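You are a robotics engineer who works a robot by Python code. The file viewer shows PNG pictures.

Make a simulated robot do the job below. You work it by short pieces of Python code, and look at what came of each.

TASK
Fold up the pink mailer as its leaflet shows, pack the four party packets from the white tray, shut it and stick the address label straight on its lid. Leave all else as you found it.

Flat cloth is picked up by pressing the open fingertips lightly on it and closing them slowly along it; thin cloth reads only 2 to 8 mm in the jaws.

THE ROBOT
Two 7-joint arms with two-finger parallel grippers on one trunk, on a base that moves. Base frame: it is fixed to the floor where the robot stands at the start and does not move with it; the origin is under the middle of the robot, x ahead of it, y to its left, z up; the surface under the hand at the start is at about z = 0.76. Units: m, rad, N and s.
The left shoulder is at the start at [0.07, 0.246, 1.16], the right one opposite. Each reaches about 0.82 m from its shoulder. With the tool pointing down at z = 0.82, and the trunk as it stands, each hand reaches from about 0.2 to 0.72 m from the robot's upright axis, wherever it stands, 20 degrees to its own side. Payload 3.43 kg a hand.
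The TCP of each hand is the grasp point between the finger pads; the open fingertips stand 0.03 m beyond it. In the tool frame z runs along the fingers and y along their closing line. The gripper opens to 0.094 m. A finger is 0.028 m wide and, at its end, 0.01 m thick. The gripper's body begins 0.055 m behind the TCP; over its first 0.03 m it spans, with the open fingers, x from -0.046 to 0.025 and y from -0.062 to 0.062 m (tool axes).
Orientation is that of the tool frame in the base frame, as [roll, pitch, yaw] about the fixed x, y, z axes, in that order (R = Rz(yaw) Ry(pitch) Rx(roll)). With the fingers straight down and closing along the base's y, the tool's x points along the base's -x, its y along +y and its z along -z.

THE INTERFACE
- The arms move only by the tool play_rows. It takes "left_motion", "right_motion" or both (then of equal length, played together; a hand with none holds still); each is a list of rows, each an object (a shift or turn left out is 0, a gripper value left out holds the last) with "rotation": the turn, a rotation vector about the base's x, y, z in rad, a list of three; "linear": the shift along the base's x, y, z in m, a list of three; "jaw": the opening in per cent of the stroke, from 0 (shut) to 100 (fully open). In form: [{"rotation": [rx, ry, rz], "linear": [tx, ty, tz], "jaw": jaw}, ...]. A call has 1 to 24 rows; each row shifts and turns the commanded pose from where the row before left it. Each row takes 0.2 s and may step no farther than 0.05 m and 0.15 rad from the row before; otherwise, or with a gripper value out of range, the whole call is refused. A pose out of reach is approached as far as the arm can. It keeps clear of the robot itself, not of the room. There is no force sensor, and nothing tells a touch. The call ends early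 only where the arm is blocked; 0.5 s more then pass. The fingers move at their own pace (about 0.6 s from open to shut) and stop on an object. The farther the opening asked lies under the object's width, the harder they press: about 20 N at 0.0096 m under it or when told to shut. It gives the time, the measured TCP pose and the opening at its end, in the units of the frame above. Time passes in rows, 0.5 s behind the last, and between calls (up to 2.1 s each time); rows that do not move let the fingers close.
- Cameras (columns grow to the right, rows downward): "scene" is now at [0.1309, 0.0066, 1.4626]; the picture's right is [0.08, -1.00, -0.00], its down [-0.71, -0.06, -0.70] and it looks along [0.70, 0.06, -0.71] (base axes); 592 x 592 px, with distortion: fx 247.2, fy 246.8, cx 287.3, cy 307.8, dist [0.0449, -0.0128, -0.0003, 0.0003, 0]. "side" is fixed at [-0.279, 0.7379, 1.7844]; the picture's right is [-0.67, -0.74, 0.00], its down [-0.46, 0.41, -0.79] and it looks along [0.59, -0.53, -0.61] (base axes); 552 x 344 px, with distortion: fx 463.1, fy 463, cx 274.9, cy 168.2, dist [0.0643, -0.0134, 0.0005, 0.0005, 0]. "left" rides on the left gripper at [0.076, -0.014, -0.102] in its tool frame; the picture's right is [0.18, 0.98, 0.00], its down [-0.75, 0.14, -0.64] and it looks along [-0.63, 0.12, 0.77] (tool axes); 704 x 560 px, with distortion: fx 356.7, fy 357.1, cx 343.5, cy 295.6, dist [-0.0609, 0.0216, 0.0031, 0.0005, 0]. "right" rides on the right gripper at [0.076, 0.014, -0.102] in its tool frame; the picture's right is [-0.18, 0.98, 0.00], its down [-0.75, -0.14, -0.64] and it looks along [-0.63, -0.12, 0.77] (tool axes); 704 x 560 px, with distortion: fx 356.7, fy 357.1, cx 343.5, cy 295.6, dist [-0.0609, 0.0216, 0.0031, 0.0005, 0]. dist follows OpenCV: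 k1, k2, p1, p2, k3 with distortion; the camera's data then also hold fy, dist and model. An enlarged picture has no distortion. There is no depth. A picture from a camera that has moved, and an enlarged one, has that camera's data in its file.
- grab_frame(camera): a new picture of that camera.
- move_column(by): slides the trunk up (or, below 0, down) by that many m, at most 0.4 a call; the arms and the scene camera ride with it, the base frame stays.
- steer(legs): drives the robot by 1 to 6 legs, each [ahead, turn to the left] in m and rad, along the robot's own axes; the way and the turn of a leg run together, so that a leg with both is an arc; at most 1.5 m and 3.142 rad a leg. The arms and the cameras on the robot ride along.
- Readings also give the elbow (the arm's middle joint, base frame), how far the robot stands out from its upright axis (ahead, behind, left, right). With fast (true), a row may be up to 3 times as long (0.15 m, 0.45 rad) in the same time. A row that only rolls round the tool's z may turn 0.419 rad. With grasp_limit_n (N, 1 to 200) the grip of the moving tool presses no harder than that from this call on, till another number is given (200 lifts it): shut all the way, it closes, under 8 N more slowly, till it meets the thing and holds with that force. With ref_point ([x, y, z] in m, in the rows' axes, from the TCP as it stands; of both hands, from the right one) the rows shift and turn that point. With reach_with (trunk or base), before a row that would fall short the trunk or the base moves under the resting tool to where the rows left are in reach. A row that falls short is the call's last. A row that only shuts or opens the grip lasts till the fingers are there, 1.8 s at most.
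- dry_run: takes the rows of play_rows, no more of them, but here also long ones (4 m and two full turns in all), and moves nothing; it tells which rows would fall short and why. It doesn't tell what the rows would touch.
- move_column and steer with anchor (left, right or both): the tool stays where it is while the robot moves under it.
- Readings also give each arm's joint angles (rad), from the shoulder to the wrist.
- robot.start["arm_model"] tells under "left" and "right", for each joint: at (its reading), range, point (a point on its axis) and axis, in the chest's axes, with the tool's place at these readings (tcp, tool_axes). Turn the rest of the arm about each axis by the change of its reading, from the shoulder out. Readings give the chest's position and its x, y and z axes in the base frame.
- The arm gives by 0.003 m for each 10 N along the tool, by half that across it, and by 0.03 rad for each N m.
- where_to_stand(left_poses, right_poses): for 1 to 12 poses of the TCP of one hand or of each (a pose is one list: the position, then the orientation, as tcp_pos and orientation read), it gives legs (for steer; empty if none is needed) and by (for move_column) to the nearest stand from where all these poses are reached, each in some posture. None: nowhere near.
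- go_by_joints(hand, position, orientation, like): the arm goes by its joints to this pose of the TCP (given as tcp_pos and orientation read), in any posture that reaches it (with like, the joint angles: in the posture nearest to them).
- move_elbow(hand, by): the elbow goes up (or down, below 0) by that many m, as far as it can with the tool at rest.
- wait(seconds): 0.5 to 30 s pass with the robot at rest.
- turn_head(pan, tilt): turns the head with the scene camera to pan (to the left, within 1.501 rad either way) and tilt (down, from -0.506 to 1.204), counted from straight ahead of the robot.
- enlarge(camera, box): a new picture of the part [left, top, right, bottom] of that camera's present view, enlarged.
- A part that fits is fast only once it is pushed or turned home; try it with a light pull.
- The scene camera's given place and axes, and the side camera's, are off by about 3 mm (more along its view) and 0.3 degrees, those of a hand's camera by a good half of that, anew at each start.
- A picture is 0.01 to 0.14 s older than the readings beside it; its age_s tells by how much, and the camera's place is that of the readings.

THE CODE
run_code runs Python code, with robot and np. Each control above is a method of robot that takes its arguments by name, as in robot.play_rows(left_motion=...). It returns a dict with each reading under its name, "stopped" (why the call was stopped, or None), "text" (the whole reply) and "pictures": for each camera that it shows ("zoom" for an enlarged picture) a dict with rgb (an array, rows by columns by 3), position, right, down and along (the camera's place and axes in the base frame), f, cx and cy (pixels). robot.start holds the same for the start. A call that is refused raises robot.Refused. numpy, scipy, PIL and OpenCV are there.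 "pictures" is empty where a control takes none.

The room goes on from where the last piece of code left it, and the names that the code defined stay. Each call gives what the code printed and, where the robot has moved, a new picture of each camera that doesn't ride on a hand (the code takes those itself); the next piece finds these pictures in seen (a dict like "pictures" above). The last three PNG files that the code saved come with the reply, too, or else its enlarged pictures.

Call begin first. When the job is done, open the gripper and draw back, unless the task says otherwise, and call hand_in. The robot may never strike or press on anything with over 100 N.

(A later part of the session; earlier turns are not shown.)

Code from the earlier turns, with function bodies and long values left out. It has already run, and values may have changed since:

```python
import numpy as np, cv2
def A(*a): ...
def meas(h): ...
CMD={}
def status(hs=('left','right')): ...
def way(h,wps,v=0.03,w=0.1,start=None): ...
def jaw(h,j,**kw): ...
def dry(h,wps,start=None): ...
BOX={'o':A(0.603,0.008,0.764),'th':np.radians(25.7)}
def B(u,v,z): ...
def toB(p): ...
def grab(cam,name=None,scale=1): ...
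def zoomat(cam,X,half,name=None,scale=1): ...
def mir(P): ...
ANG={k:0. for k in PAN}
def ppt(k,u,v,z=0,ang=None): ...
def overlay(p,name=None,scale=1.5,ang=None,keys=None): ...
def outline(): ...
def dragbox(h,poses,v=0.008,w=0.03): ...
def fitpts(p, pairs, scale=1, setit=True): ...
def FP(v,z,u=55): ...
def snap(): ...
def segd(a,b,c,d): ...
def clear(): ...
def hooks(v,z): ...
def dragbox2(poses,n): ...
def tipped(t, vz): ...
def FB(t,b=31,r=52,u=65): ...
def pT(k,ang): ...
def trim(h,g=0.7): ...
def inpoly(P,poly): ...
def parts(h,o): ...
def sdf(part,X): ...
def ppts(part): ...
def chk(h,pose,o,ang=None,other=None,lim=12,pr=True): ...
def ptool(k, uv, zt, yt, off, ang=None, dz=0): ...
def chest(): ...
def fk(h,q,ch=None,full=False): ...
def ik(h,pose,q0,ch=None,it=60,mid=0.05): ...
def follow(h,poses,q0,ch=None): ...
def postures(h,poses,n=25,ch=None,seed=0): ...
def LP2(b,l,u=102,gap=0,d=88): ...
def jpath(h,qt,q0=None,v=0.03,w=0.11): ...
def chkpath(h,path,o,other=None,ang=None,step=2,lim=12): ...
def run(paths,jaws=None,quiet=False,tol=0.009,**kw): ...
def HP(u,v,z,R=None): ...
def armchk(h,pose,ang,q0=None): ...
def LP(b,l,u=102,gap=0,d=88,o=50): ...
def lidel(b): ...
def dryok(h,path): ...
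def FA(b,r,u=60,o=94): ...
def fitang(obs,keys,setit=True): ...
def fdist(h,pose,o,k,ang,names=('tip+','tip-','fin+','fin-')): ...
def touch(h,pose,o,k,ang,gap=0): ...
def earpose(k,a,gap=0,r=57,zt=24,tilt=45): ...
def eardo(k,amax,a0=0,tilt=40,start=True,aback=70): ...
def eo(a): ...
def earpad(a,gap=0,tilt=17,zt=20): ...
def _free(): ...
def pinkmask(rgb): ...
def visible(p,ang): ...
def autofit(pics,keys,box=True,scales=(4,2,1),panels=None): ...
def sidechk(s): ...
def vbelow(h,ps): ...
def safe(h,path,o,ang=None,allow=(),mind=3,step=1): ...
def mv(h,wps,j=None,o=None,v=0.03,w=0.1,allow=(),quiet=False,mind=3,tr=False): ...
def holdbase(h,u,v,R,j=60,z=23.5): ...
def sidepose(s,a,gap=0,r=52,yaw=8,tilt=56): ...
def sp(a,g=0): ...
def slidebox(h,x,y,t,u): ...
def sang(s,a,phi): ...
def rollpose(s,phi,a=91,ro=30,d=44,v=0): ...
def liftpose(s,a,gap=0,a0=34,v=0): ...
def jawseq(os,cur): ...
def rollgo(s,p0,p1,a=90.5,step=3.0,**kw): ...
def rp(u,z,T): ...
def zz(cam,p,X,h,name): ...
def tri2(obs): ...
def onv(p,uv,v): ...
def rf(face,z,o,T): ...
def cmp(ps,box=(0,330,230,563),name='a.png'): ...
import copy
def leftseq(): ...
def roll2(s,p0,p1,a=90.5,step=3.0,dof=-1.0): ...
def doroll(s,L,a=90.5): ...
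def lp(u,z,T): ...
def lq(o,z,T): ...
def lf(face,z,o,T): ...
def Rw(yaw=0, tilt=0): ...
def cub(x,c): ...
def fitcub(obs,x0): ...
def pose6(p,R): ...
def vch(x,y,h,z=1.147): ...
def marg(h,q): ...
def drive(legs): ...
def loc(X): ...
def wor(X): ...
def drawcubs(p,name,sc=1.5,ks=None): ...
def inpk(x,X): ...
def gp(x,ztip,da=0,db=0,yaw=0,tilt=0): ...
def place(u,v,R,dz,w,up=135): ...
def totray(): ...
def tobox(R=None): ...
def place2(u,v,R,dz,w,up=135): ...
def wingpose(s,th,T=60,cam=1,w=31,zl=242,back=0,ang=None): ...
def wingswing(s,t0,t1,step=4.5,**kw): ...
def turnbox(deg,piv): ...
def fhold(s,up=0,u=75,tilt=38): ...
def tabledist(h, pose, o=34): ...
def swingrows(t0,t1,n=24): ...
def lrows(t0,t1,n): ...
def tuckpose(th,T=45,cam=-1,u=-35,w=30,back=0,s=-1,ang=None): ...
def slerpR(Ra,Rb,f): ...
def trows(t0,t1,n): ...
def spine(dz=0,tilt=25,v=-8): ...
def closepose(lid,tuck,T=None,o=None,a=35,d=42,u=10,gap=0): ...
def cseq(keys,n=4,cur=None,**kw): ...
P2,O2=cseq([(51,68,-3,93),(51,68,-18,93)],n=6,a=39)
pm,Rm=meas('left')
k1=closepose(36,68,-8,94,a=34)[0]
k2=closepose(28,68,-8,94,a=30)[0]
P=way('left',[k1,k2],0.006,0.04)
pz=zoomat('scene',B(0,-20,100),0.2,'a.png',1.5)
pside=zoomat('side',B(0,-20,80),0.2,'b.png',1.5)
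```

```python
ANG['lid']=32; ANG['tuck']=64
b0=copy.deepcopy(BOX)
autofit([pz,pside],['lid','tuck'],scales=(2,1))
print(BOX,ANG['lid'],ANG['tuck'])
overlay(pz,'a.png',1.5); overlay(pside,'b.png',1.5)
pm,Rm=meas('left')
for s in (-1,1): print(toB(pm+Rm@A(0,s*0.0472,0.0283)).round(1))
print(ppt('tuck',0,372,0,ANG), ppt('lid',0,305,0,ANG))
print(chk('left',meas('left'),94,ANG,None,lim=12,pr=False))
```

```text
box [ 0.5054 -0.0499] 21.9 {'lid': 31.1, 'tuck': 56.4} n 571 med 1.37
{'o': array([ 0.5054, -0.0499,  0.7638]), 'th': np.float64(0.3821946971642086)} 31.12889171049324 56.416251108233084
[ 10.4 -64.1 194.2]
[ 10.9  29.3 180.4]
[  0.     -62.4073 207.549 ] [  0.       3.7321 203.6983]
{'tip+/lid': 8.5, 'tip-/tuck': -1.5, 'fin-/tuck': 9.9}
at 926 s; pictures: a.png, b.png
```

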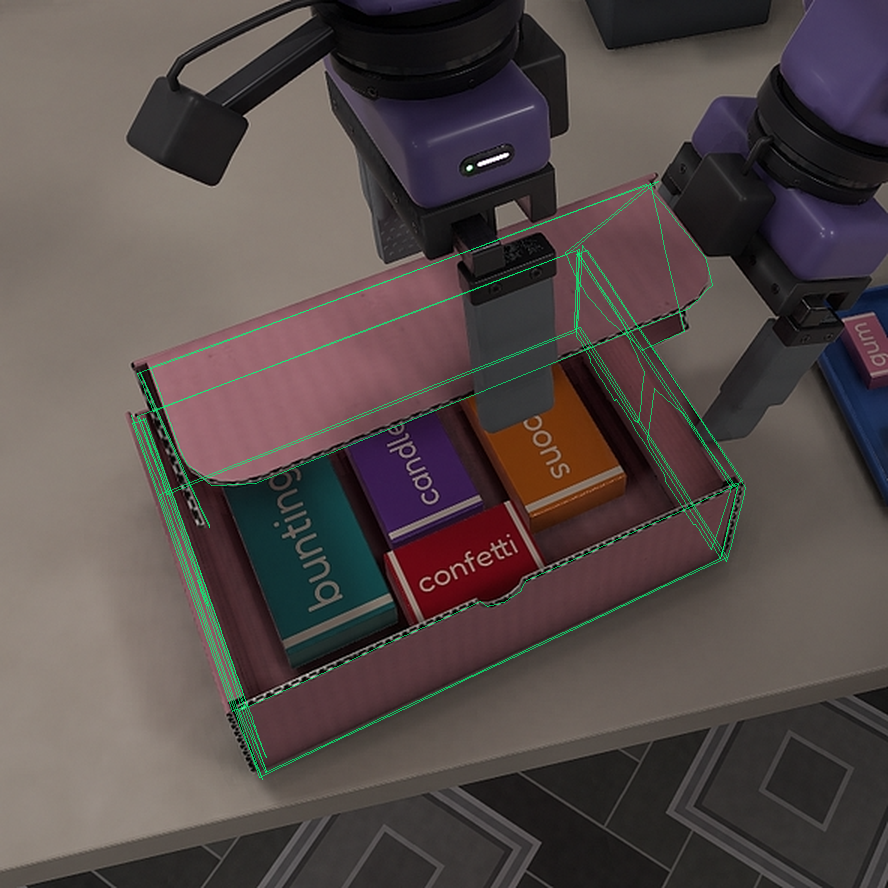

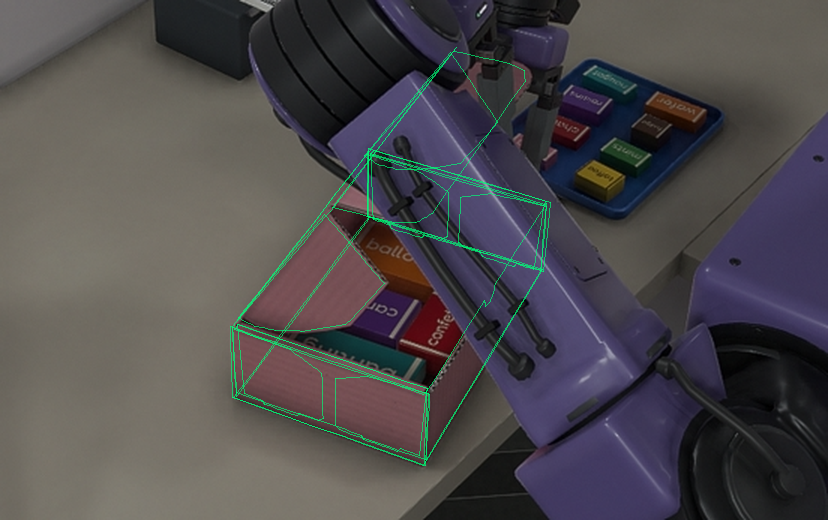

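```python
BOX['o']=A(0.5072,-0.0490,0.7638); BOX['th']=np.radians(21.7)
p0,R0=CMD['left']
dv=B(0,1,0)-B(0,0,0)
p1=p0-5*dv; p2=p1+A(0,0,0.012)-5*dv
run({'left':way('left',[(p1,R0),(p2,R0)],0.003)})
p=grab('left','c.png',1)
pz=zoomat('scene',B(0,-20,100),0.2,'a.png',1.5); pside=zoomat('side',B(0,-20,80),0.2,'b.png',1.5)
ANG['tuck']=62
autofit([pz,pside,p],['lid','tuck'],box=False,scales=(2,1))
overlay(pz,'a.png',1.5); overlay(pside,'b.png',1.5);overlay(p,'c.png',1)
print(chk('left',meas('left'),94,ANG,None,lim=12,pr=False))
```

```text
left pos [ 0.4874 -0.0673  0.993 ] err mm [-0.2 -0.   0.8] rot err [0.    0.002 0.001] open 0.0943 q [2.222, -0.077, 1.087, 1.358, -0.175, -1.593, 0.164] elb [0.2989, 0.1917, 1.2465]
box [ 0.5072 -0.049 ] 21.7 {'lid': 31.8, 'tuck': 55.4} n 602 med 1.41
{'tip+/lid': 7.1, 'tip-/tuck': 10.8}
at 927 s; pictures: scene, side, a.png, b.png, c.png
```

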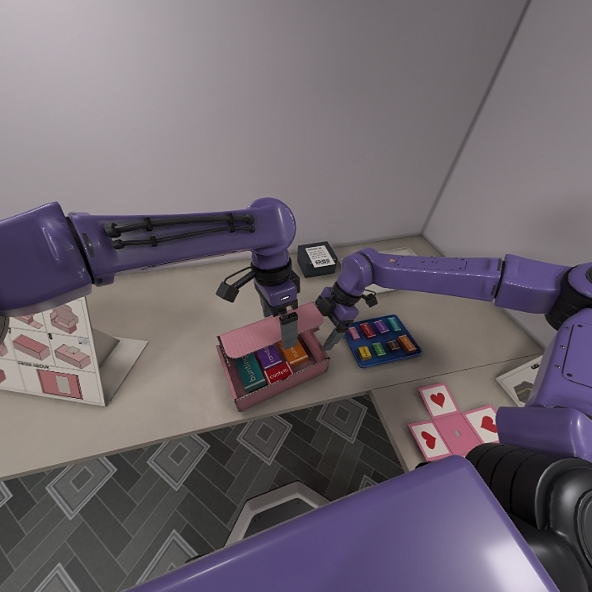

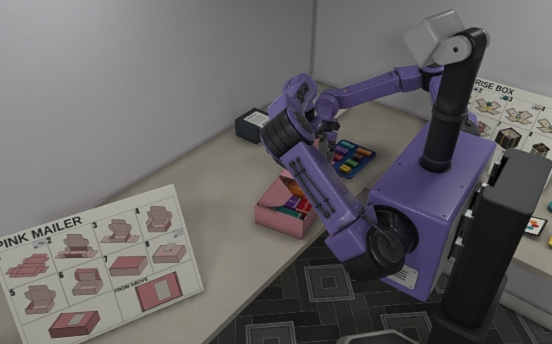

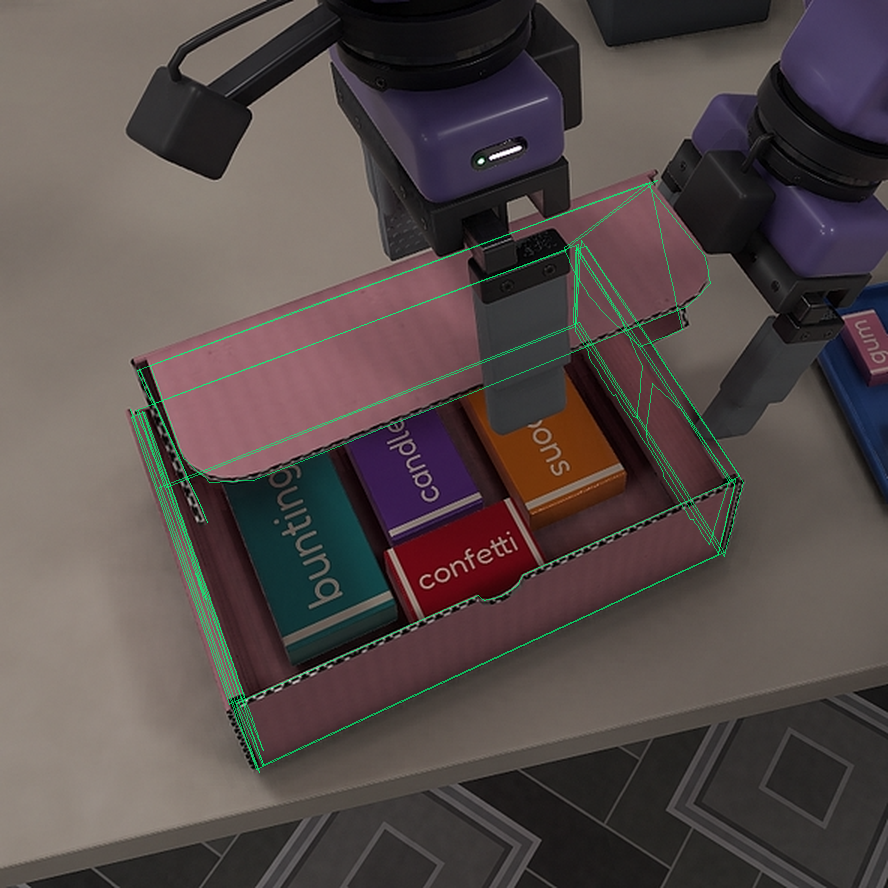

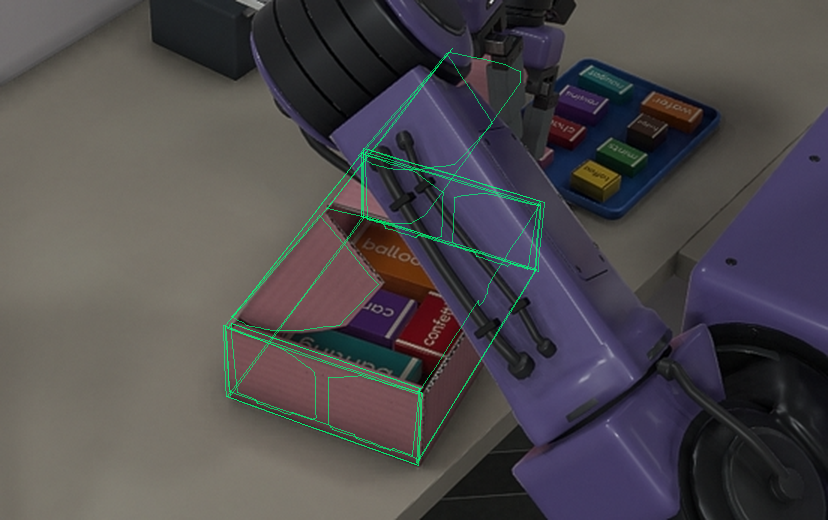

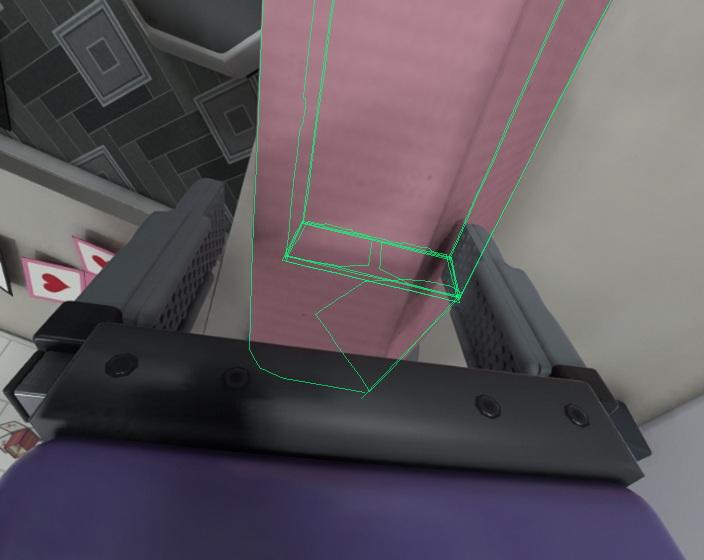

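```python
ANG['lid']=31.8; ANG['tuck']=56
ps,o,T,an=closepose(31.8,56,a=32,d=42); print(o,T,toB(ps[0]))
hov=(ps[0]-ps[1][:,2]*0.016,ps[1])
p0,R0=CMD['left']
up=(p0+A(0,0,0.022),R0)
P=way('left',[up,hov],0.008,0.06)
chkpath('left',P,94,(CMD['right'],80),step=1); print(chk('left',hov,o,ANG,None,lim=20,pr=False)); print(chk('left',ps,o,ANG,None,lim=20,pr=False))
keys=[(31.8,56),(36,68),(43,82),(51,95),(58,106)]
for k in keys:
    ps_,o_,T_,an=closepose(*k,a=32,d=42); print(k,round(o_,1),round(T_,1),ppt('tuck',0,372,0,an).round(1),chk('left',ps_,o_,an,(CMD['right'],80),lim=10,pr=False))
PP,OO=cseq(keys,n=4,a=32,d=42)
print(dry('left',[up,hov,ps]+PP[::2]+[closepose(70,106,a=32)[0]]))
```

```text
66.34947201515673 -27.367495483127538 [ 10.       3.5589 216.5313]
n 9 tcp range [ 10. -25. 231.] [ 10.  11. 250.] {'tip+/lid': (10.7, 0)}
{'tip+/lid': 13.6, 'tip-/tuck': 14.6}
{'tip+/lid': 0.7, 'tip-/tuck': 1.1}
(31.8, 56) 66.3 -27.4 [  0.  -64.  206.3] {'tip+/lid': 0.7, 'tip-/tuck': 1.1}
(36, 68) 62.6 -16.1 [  0.  -71.7 181.5] {'tip+/lid': 0.7, 'tip-/tuck': 1.3}
(43, 82) 57.4 -0.7 [  0.  -76.4 147.6] {'tip+/lid': 0.8, 'tip-/tuck': 1.3}
(51, 95) 51.8 15.5 [  0.  -74.1 115. ] {'tip+/lid': 0.8, 'tip-/tuck': 1.2}
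(58, 106) 46.7 29.6 [  0.  -66.3  90.9] {'tip+/lid': 0.8, 'tip-/tuck': 1.2}
every row is in reach
at 927 s; pictures: scene, side
```

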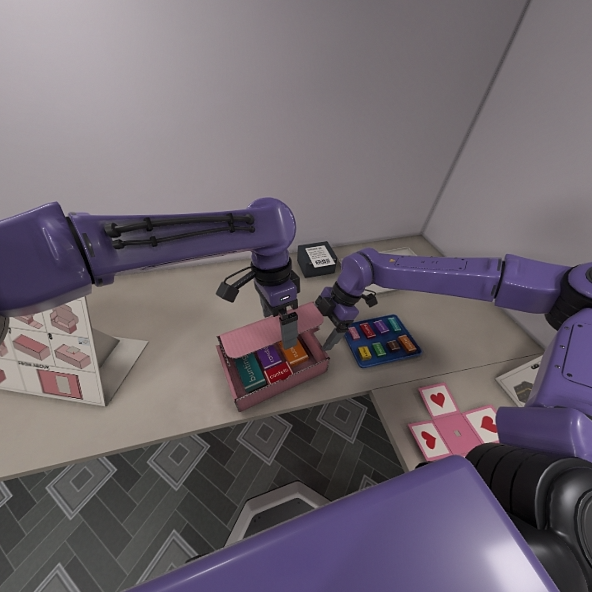

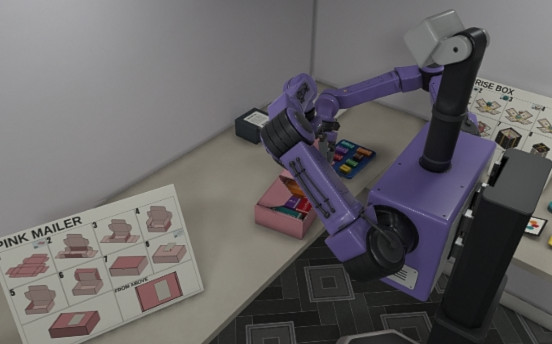

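```python
run({'left':P})
jaw('left',o/0.94)
run({'left':way('left',[ps],0.004)})
run({'left':PP[:8]},{'left':jawseq(OO[:8],o)})
print(np.round(OO,1),np.round(np.array(jawseq(OO[:8],o))*0.94,1))
ANG['lid']=43; ANG['tuck']=82
p=grab('left','c.png',1)
pz=zoomat('scene',B(0,-20,100),0.2,'a.png',1.5); pside=zoomat('side',B(0,-20,80),0.2,'b.png',1.5)
overlay(pz,'a.png',1.5); overlay(pside,'b.png',1.5);overlay(p,'c.png',1)
```

```text
left pos [ 0.5214 -0.0549  0.9951] err mm [ 0.4 -0.6  0.6] rot err [-0.006 -0.    -0.004] open 0.0943 q [1.993, -0.168, 1.073, 0.906, 0.22, -2.053, 0.169] elb [0.3303, 0.171, 1.1908]
left pos [ 0.5216 -0.0551  0.9954] err mm [ 0.6 -0.8  0.9] rot err [-0.006 -0.    -0.004] open 0.0662 q [1.993, -0.169, 1.073, 0.904, 0.222, -2.054, 0.171] elb [0.3323, 0.1729, 1.1897]
left pos [ 0.5138 -0.0572  0.9795] err mm [-0.4 -0.2 -0.8] rot err [-0.006 -0.    -0.004] open 0.0662 q [1.991, -0.154, 1.065, 0.965, 0.18, -1.981, 0.143] elb [0.3296, 0.176, 1.1886]
left pos [ 0.4848 -0.0685  0.9543] err mm [-0.4 -0.  -0.4] rot err [-0.009  0.006  0.004] open 0.0586 q [2.257, -0.101, 1.026, 1.48, -0.342, -1.374, 0.162] elb [0.2926, 0.1841, 1.2555]
[65.4 64.5 63.5 62.6 61.3 60.  58.7 57.4 56.  54.6 53.2 51.8 50.6 49.3 48.  46.7] [66.3 66.3 66.3 62.6 62.6 62.6 58.7 58.7]
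at 934 s; pictures: scene, side, a.png, b.png, c.png
```

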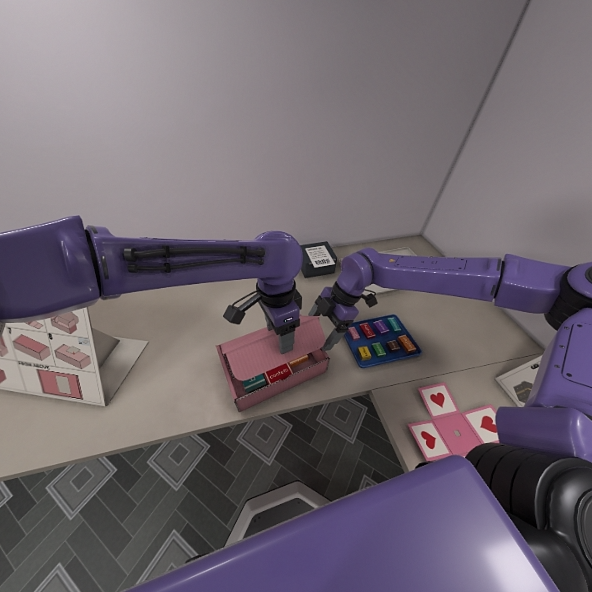

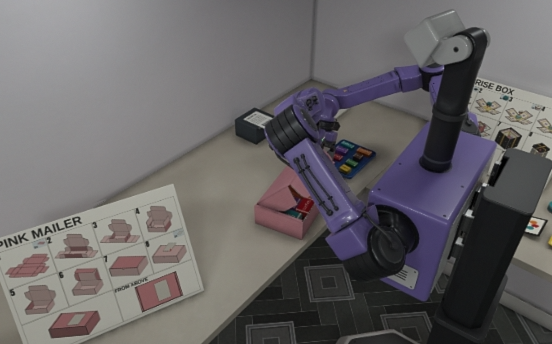

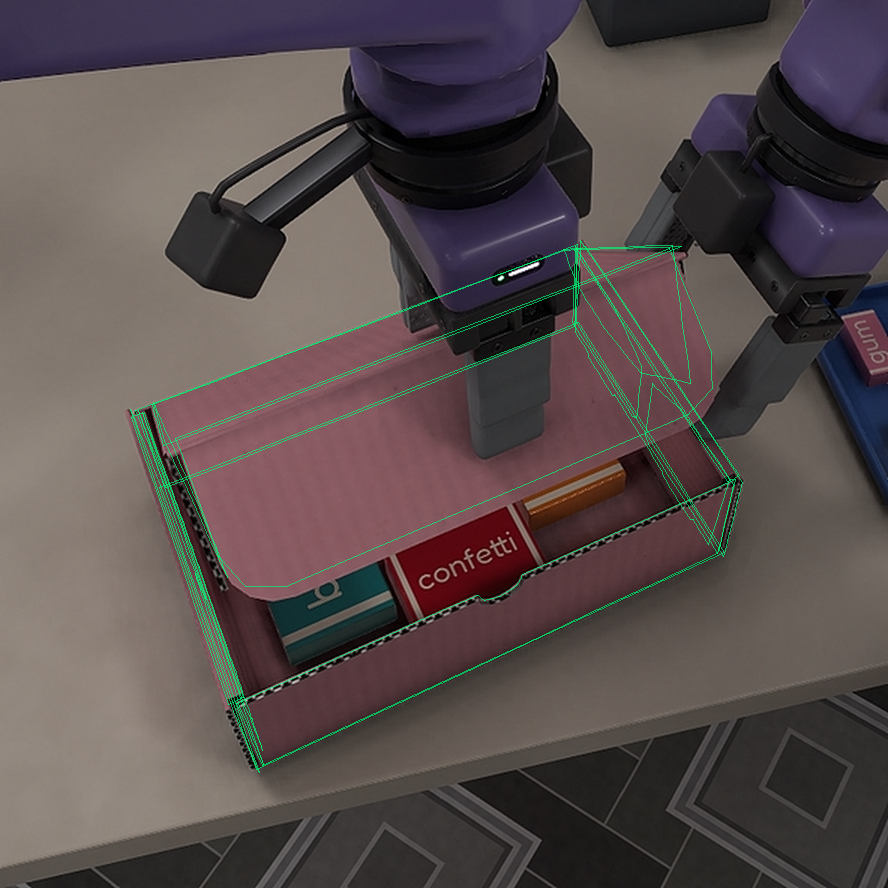

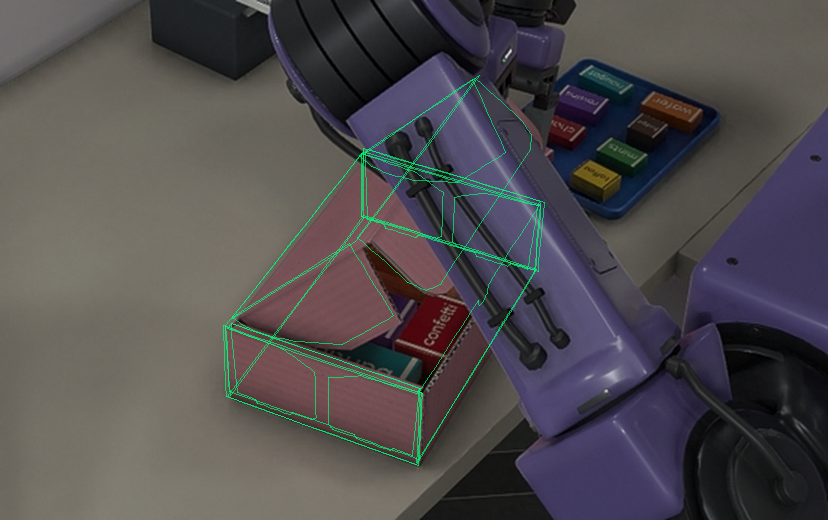

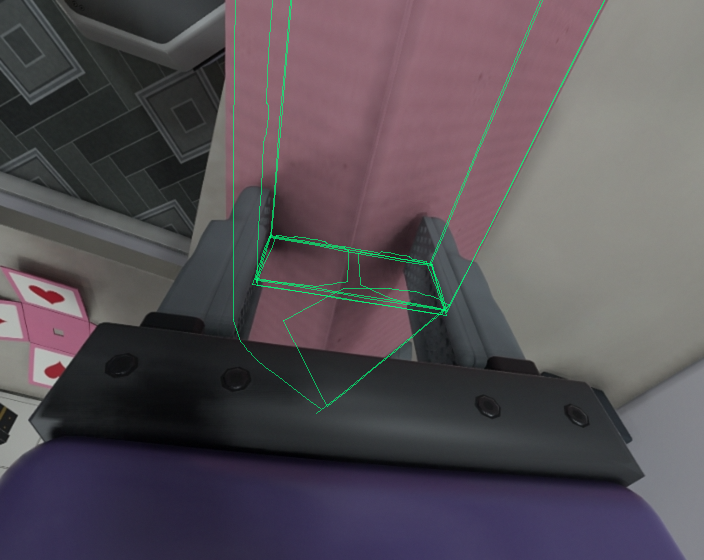

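```python
ANG['lid']=46; ANG['tuck']=77
autofit([pz,pside,p],['lid','tuck'],box=False,scales=(2,1))
overlay(pz,'a.png',1.5); overlay(pside,'b.png',1.5);overlay(p,'c.png',1)
print(chk('left',meas('left'),58.6,ANG,None,lim=12,pr=False))
pm,Rm=meas('left')
for s in (-1,1): print(toB(pm+Rm@A(0,s*0.0293,0.0283)).round(1))
print(ppt('tuck',0,372,0,ANG), ppt('lid',0,305,0,ANG))
```

```text
box [ 0.5072 -0.049 ] 21.7 {'lid': 45.6, 'tuck': 81.0} n 540 med 1.58
{'tip+/lid': 5.0, 'tip-/tuck': 2.9}
[ 10.1 -57.9 162.8]
[  9.9   0.7 161.6]
[  0.     -80.4939 141.1944] [  0.     -27.0333 180.0945]
at 934 s; pictures: a.png, b.png, c.png
```

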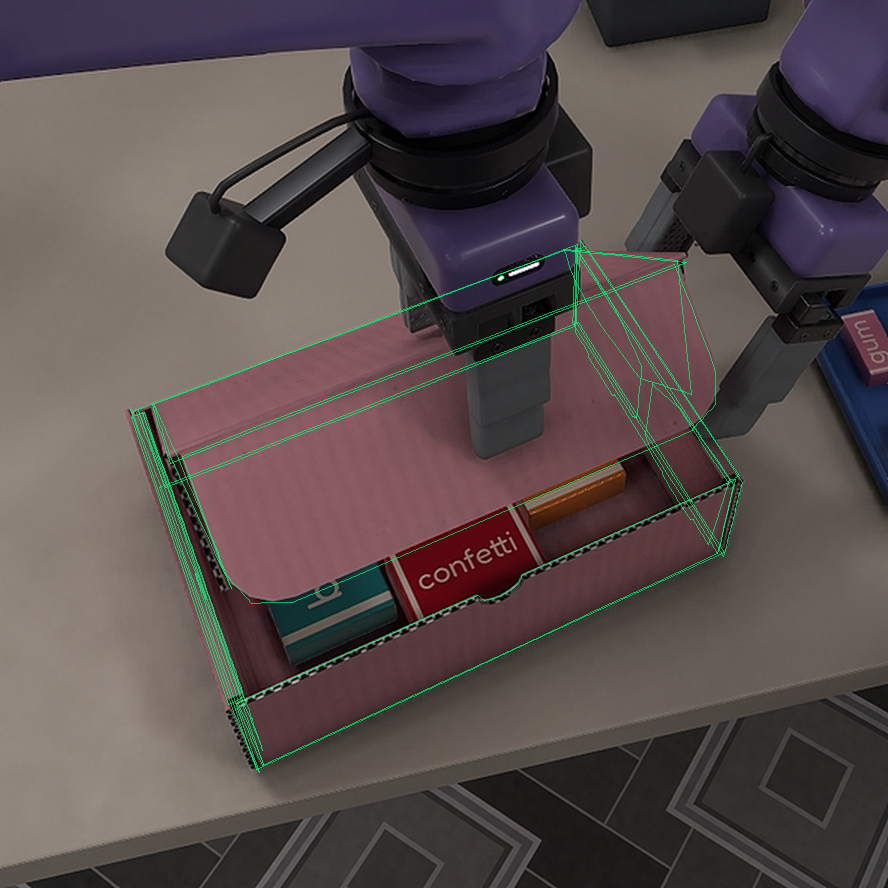

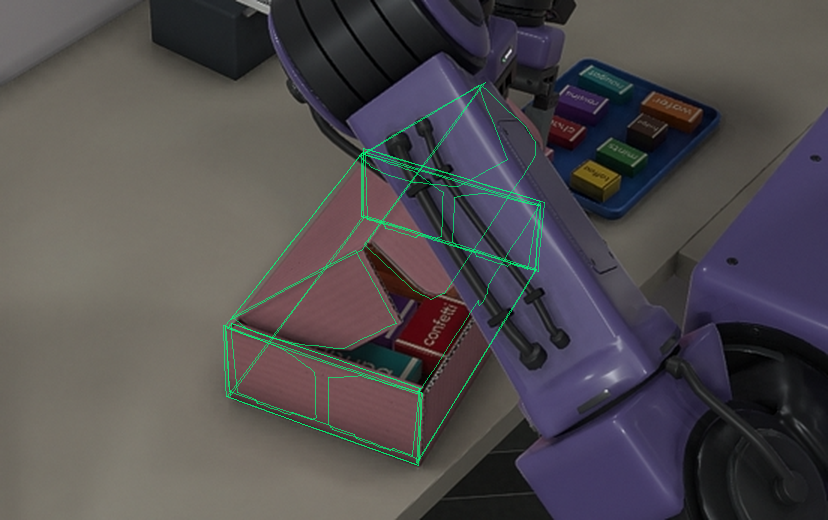

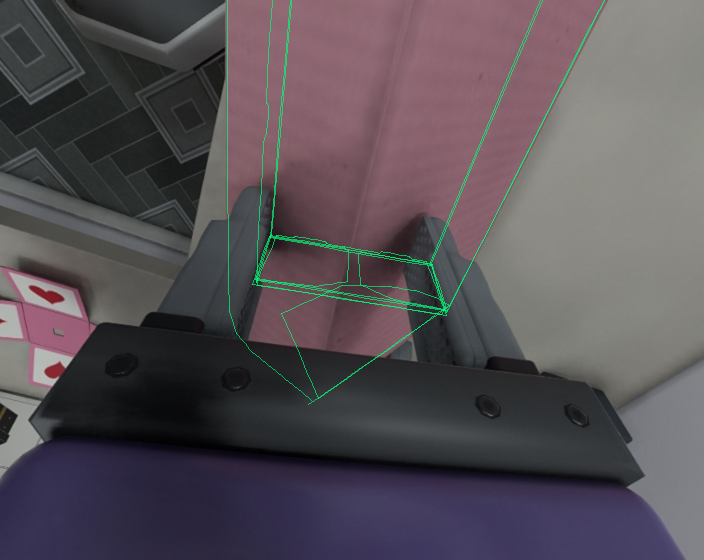

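```python
PP,OO=cseq([(43,82),(49,93),(55,105)],n=5,a=32,d=42)
js=jawseq(OO,58.7); js[-1]=min(js[-1],OO[-1]/0.94) if (js[-2]*0.94-OO[-1])>3 else js[-1]
print(np.round(OO,1),np.round(np.array(js)*0.94,1))
run({'left':PP},{'left':js})
status()
ANG['lid']=56.5; ANG['tuck']=103
p=grab('left','c.png',1); pr=grab('right')
pz=zoomat('scene',B(0,-20,80),0.2,'a.png',1.5); pside=zoomat('side',B(0,-20,80),0.2,'b.png',1.5)
autofit([pz,pside,p],['lid','tuck'],box=False,scales=(2,1))
overlay(pz,'a.png',1.5); overlay(pside,'b.png',1.5);overlay(p,'c.png',1)
print(ppt('tuck',0,372,0,ANG), ppt('lid',0,305,0,ANG))
```

```text
[56.5 55.5 54.6 53.7 52.7 51.6 50.5 49.4 48.3 47.1] [58.7 58.7 54.6 54.6 54.6 54.6 50.5 50.5 50.5 47.1]
left pos [ 0.4636 -0.0777  0.9237] err mm [-0.8 -0.9  1.2] rot err [-0.004  0.003 -0.003] open 0.0478 q [2.339, -0.18, 1.075, 1.782, -0.974, -1.22, 0.695] elb [0.2822, 0.161, 1.2735]
left pos [ 0.4636 -0.0777  0.9237] err mm [-0.8 -0.9  1.2] rot err [-0.004  0.003 -0.003] open 0.0478 q [2.339, -0.18, 1.075, 1.782, -0.974, -1.22, 0.695] elb [0.2822, 0.161, 1.2735]
right pos [ 0.5536 -0.1826  0.8596] err mm [0.3 0.8 5.6] rot err [ 0.002  0.    -0.003] open 0.0793 q [1.951, 1.091, 0.96, 1.876, 1.738, 1.241, 1.632] elb [0.3747, -0.5006, 1.1282]
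box [ 0.5072 -0.049 ] 21.7 {'lid': 58.7, 'tuck': 99.0} n 532 med 1.61
[  0.     -74.3465  91.9204] [  0.     -48.8307 152.9179]
at 937 s; pictures: scene, side, a.png, b.png, c.png
```

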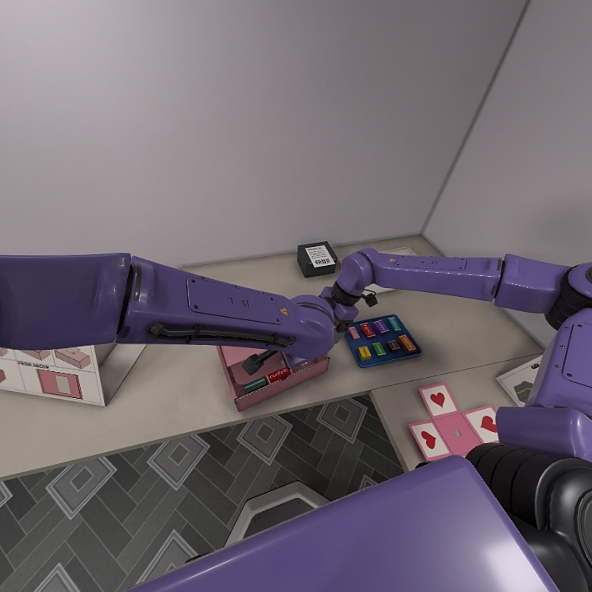

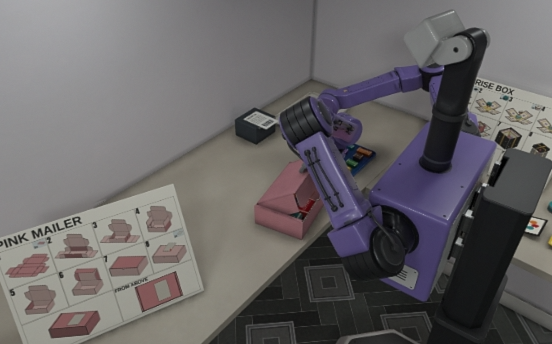

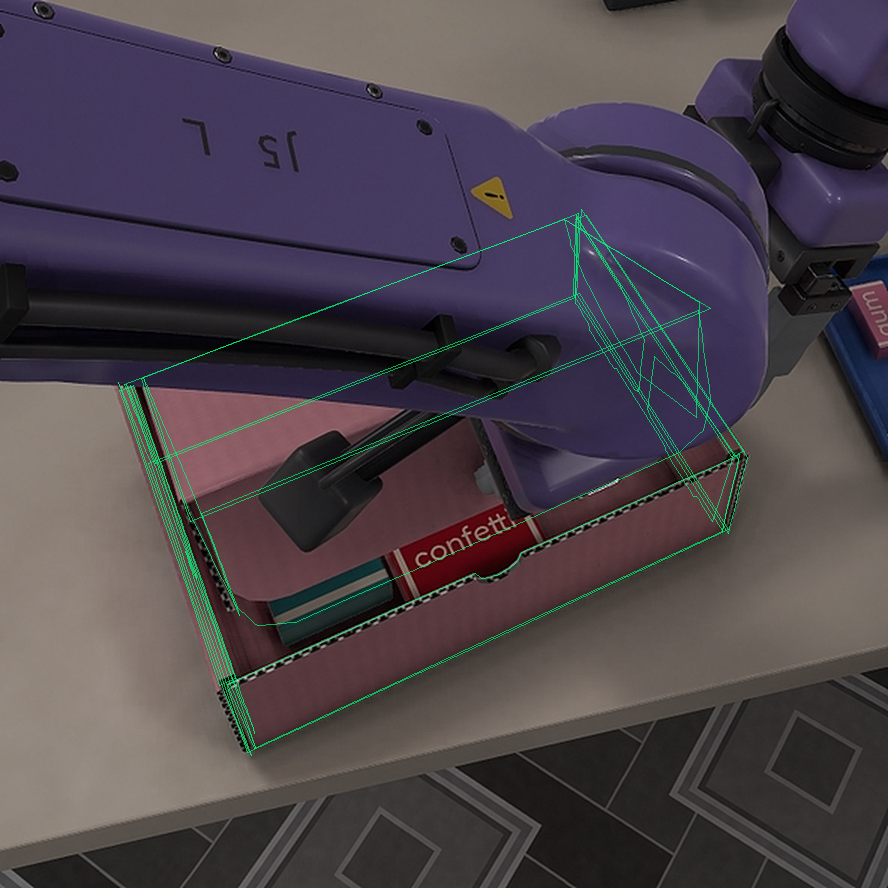

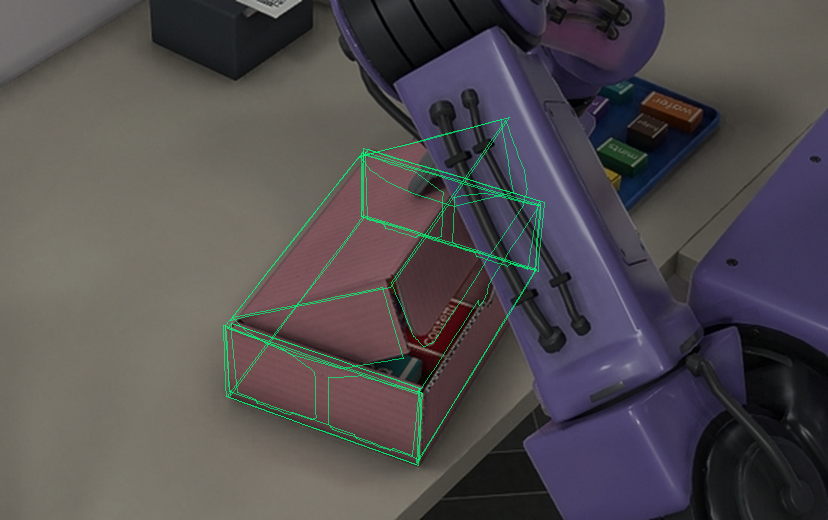

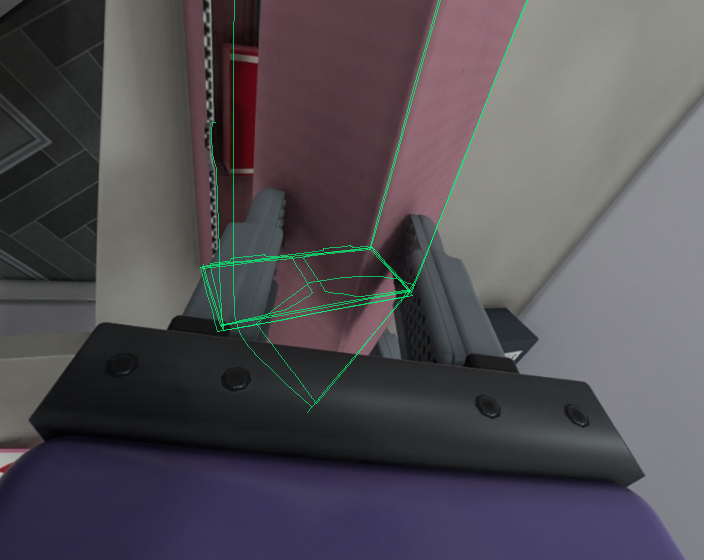

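```python
ANG['lid']=57; ANG['tuck']=106
autofit([pz,pside,p],['lid','tuck'],box=False,scales=(1,))
print(ppt('tuck',0,372,0,ANG), ppt('lid',0,305,0,ANG))
for k in [(62,105),(66,105),(68,105),(70,105)]:
    ps_,o_,T_,an=closepose(*k,a=32,d=42); print(k,round(o_,1),round(T_,1),ppt('tuck',0,372,0,an).round(1),chk('left',ps_,o_,an,(CMD['right'],80),lim=15,pr=False))
PP,OO=cseq([(55,105),(62,105),(67.5,105)],n=4,a=32,d=42)
dryok('left',PP)
run({'left':PP})
status()
ANG['lid']=69; ANG['tuck']=106
p=grab('left','c.png',1); pr=grab('right','a.png',1)
pside=zoomat('side',B(0,-20,80),0.2,'b.png',1.5)
overlay(pside,'b.png',1.5);overlay(p,'c.png',1)
```

```text
box [ 0.5072 -0.049 ] 21.7 {'lid': 57.5, 'tuck': 108.0} n 515 med 1.67
[  0.     -63.9217  91.6808] [  0.     -47.067  155.6521]
(62, 105) 47.1 33.0 [  0.  -68.5  80.9] {'tip+/lid': 0.8, 'fin+/lid': 11.9, 'fin+/tuck': 14.8, 'tip-/tuck': 1.2}
(66, 105) 47.1 37.0 [  0.  -68.8  70.4] {'tip+/lid': 0.8, 'fin+/lid': 11.9, 'fin+/tuck': 14.8, 'tip-/tuck': 1.2}
(68, 105) 47.1 39.0 [  0.  -68.7  65.2] {'tip-/front': 11.6, 'tip+/lid': 0.8, 'fin+/lid': 11.9, 'fin+/tuck': 14.8, 'tip-/tuck': 1.2}
(70, 105) 47.1 41.0 [  0.  -68.4  60. ] {'tip-/front': 6.5, 'tip+/lid': 0.8, 'fin+/lid': 11.9, 'fin+/tuck': 14.8, 'tip-/tuck': 1.2}
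left pos [ 0.4492 -0.0841  0.8918] err mm [-0.5 -1.4 -0.3] rot err [-0.005  0.001  0.   ] open 0.0479 q [2.295, -0.29, 1.079, 1.861, -1.234, -1.346, 1.063] elb [0.2893, 0.1263, 1.2561]
left pos [ 0.4492 -0.0841  0.8918] err mm [-0.5 -1.4 -0.3] rot err [-0.005  0.001  0.   ] open 0.0479 q [2.295, -0.29, 1.079, 1.861, -1.234, -1.346, 1.063] elb [0.2893, 0.1263, 1.2561]
right pos [ 0.5535 -0.1823  0.8596] err mm [0.2 1.1 5.6] rot err [ 0.002  0.    -0.003] open 0.0793 q [1.953, 1.091, 0.96, 1.876, 1.738, 1.243, 1.632] elb [0.3747, -0.5006, 1.1282]
at 939 s; pictures: scene, side, a.png, b.png, c.png
```

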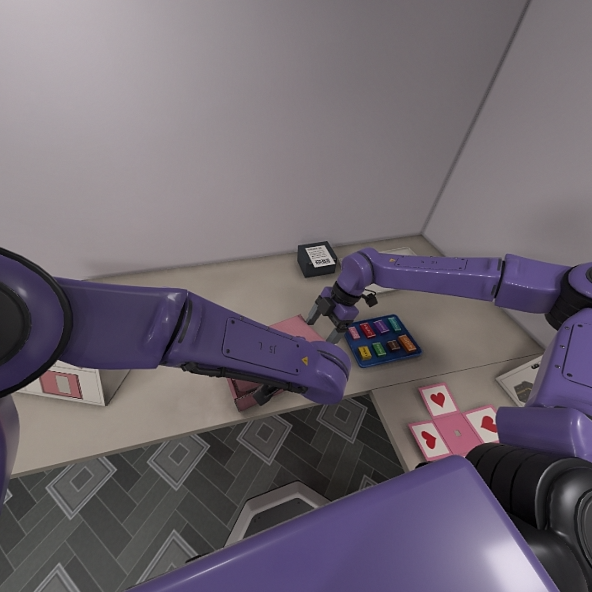

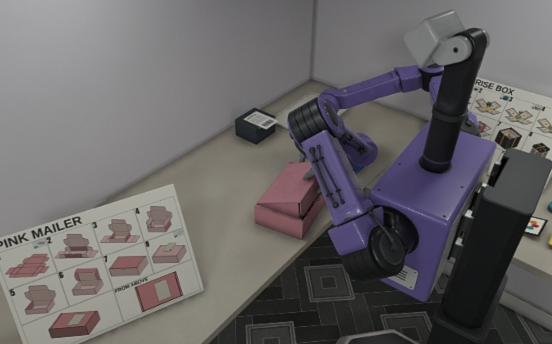

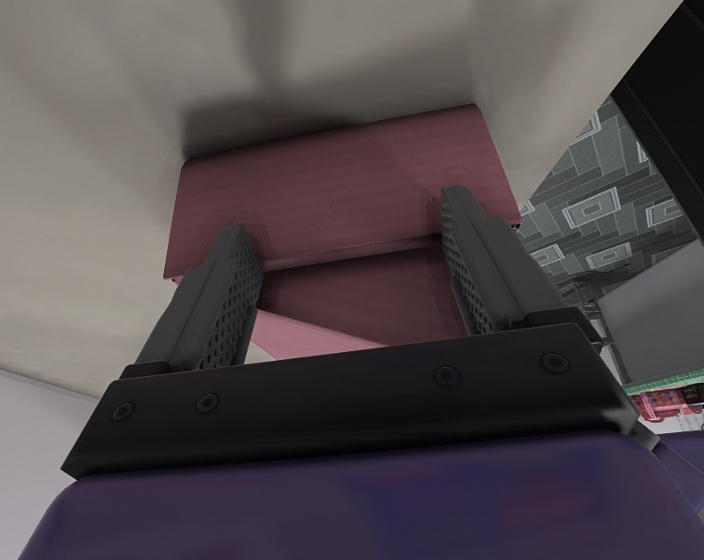

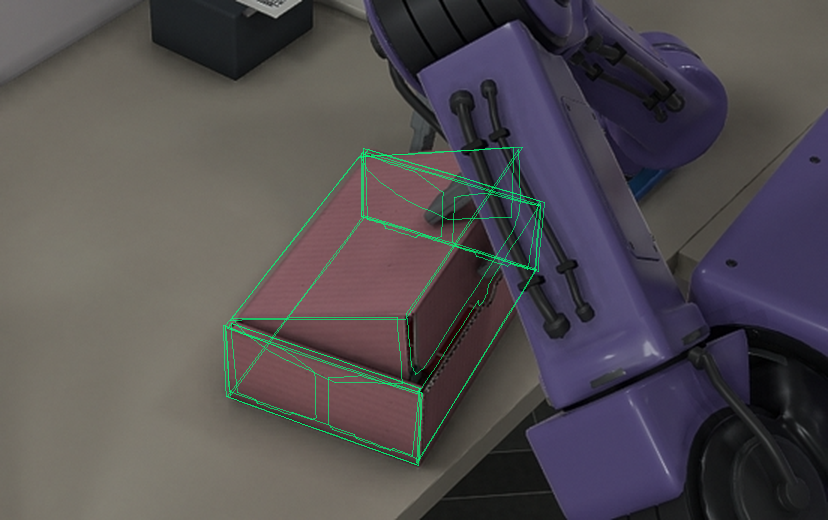

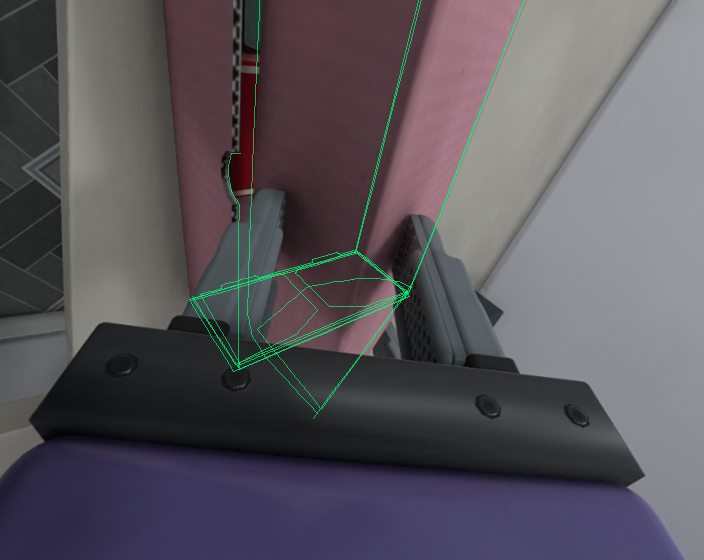

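```python
keys=[(67.5,105,38.5,47.1),(70,105,39,47.1),(72,98,31,56),(75,95,22,70),(79,94,16,78)]
for k in keys:
    ps_,o_,T_,an=closepose(*k,a=32,d=42); print(k,ppt('tuck',0,372,0,an).round(1),chk('left',ps_,o_,an,(CMD['right'],80),lim=15,pr=False))
PP,OO=cseq(keys,n=4,a=32,d=42)
dryok('left',PP)
js=jawseq(OO,47.1); print(np.round(np.array(js)*0.94,1))
run({'left':PP},{'left':js})
status()
ANG['lid']=79; ANG['tuck']=93
p=grab('left','c.png',1); pr=grab('right','a.png',1)
pside=zoomat('side',B(0,-20,80),0.2,'b.png',1.5)
overlay(p,'c.png',1)
```

```text
(67.5, 105, 38.5, 47.1) [  0.  -68.8  66.5] {'tip-/front': 13.0, 'tip+/lid': 0.8, 'fin+/lid': 11.8, 'fin+/tuck': 14.8, 'tip-/tuck': 1.1}
(70, 105, 39, 47.1) [  0.  -68.4  60. ] {'tip-/front': 7.4, 'tip+/lid': 0.8, 'fin+/lid': 12.7, 'tip-/tuck': 1.3}
(72, 98, 31, 56) [  0.  -76.1  55.7] {'tip-/front': 9.8, 'tip+/lid': 0.8, 'tip-/tuck': 8.8}
(75, 95, 22, 70) [  0.  -78.5  48.1] {'tip+/lid': 0.7}
(79, 94, 16, 78) [  0.  -77.7  37.1] {'tip+/lid': 0.6}
[47.1 47.1 47.1 47.1 47.1 51.6 51.6 56.  59.5 63.  66.5 70.  70.  74.  74.  78. ]
left pos [ 0.4349 -0.0897  0.8774] err mm [ 0.9 -0.8 -0.5] rot err [ 0.004 -0.003 -0.003] open 0.0786 q [2.058, -0.113, 1.168, 1.778, -1.045, -1.367, 0.771] elb [0.3227, 0.1844, 1.2108]
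left pos [ 0.4349 -0.0897  0.8774] err mm [ 0.9 -0.8 -0.5] rot err [ 0.004 -0.003 -0.003] open 0.0786 q [2.058, -0.113, 1.168, 1.778, -1.045, -1.367, 0.771] elb [0.3227, 0.1844, 1.2108]
right pos [ 0.5536 -0.1824  0.8596] err mm [0.3 1.  5.6] rot err [ 0.002  0.    -0.003] open 0.0794 q [1.951, 1.093, 0.96, 1.878, 1.738, 1.241, 1.632] elb [0.3717, -0.5009, 1.1305]
at 943 s; pictures: scene, side, a.png, b.png, c.png
```

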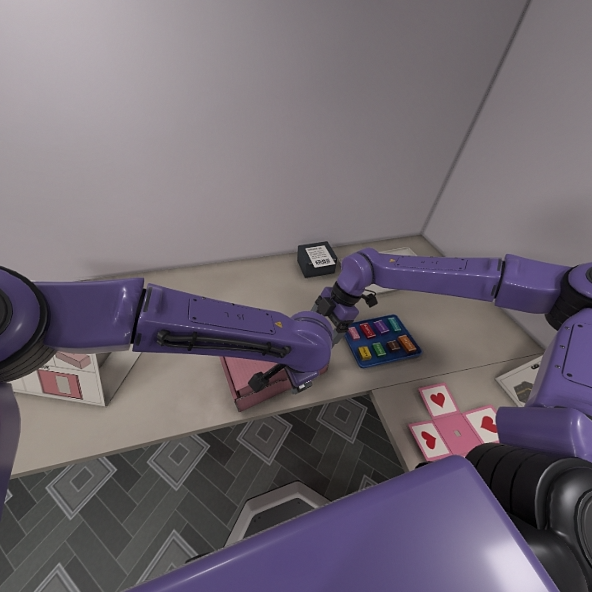

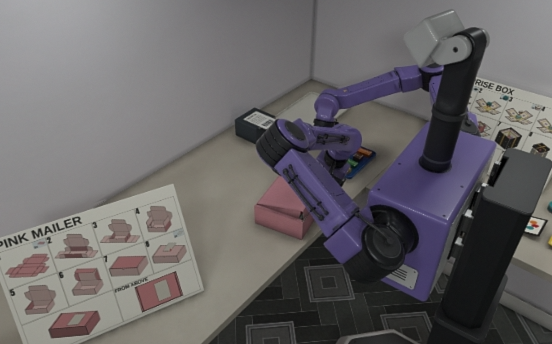

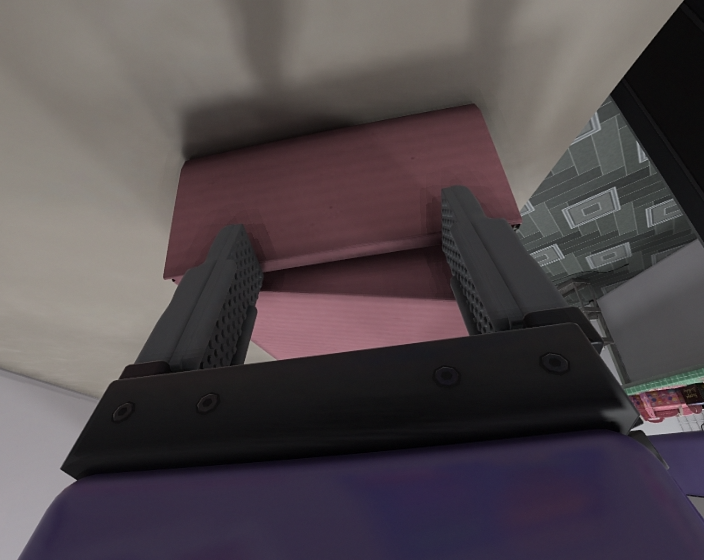

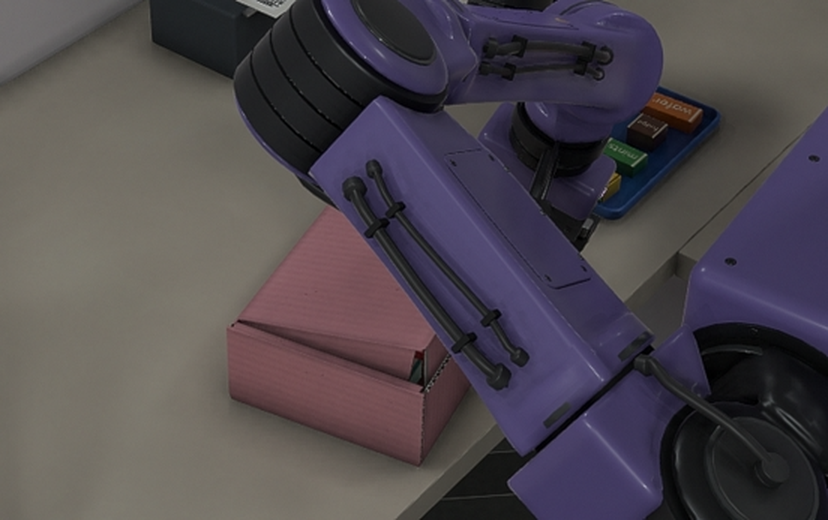

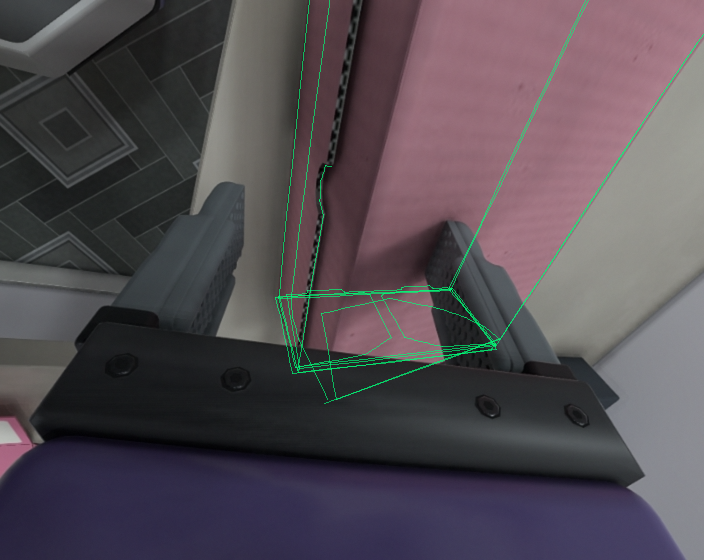

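```python
keys=[(79,94,16,78),(85,92,10,78),(90,90,5,78)]
PP,OO=cseq(keys,n=5,a=32,d=42)
print(chk('left',PP[-1],78,{**ANG,'lid':90,'tuck':88},(CMD['right'],80),lim=15,pr=False))
dryok('left',PP)
run({'left':PP})
status()
p=grab('left','c.png',1); pr=grab('right','a.png',1)
pside=zoomat('side',B(0,-20,80),0.2,'b.png',1.5)
```

```text
{'tip+/lid': 0.2}
left pos [ 0.4356 -0.0883  0.8635] err mm [0.6 0.2 0.3] rot err [-0.001 -0.003 -0.004] open 0.0785 q [1.946, -0.061, 1.18, 1.698, -0.927, -1.363, 0.604] elb [0.3314, 0.2007, 1.1845]
left pos [ 0.4356 -0.0883  0.8635] err mm [0.6 0.2 0.3] rot err [-0.001 -0.003 -0.004] open 0.0785 q [1.946, -0.061, 1.18, 1.698, -0.927, -1.363, 0.604] elb [0.3314, 0.2007, 1.1845]
right pos [ 0.5536 -0.1825  0.8596] err mm [0.3 0.9 5.6] rot err [ 0.002  0.    -0.001] open 0.0794 q [1.951, 1.091, 0.96, 1.876, 1.738, 1.241, 1.632] elb [0.3717, -0.5009, 1.1305]
at 945 s; pictures: scene, side, c.png, a.png, b.png
```

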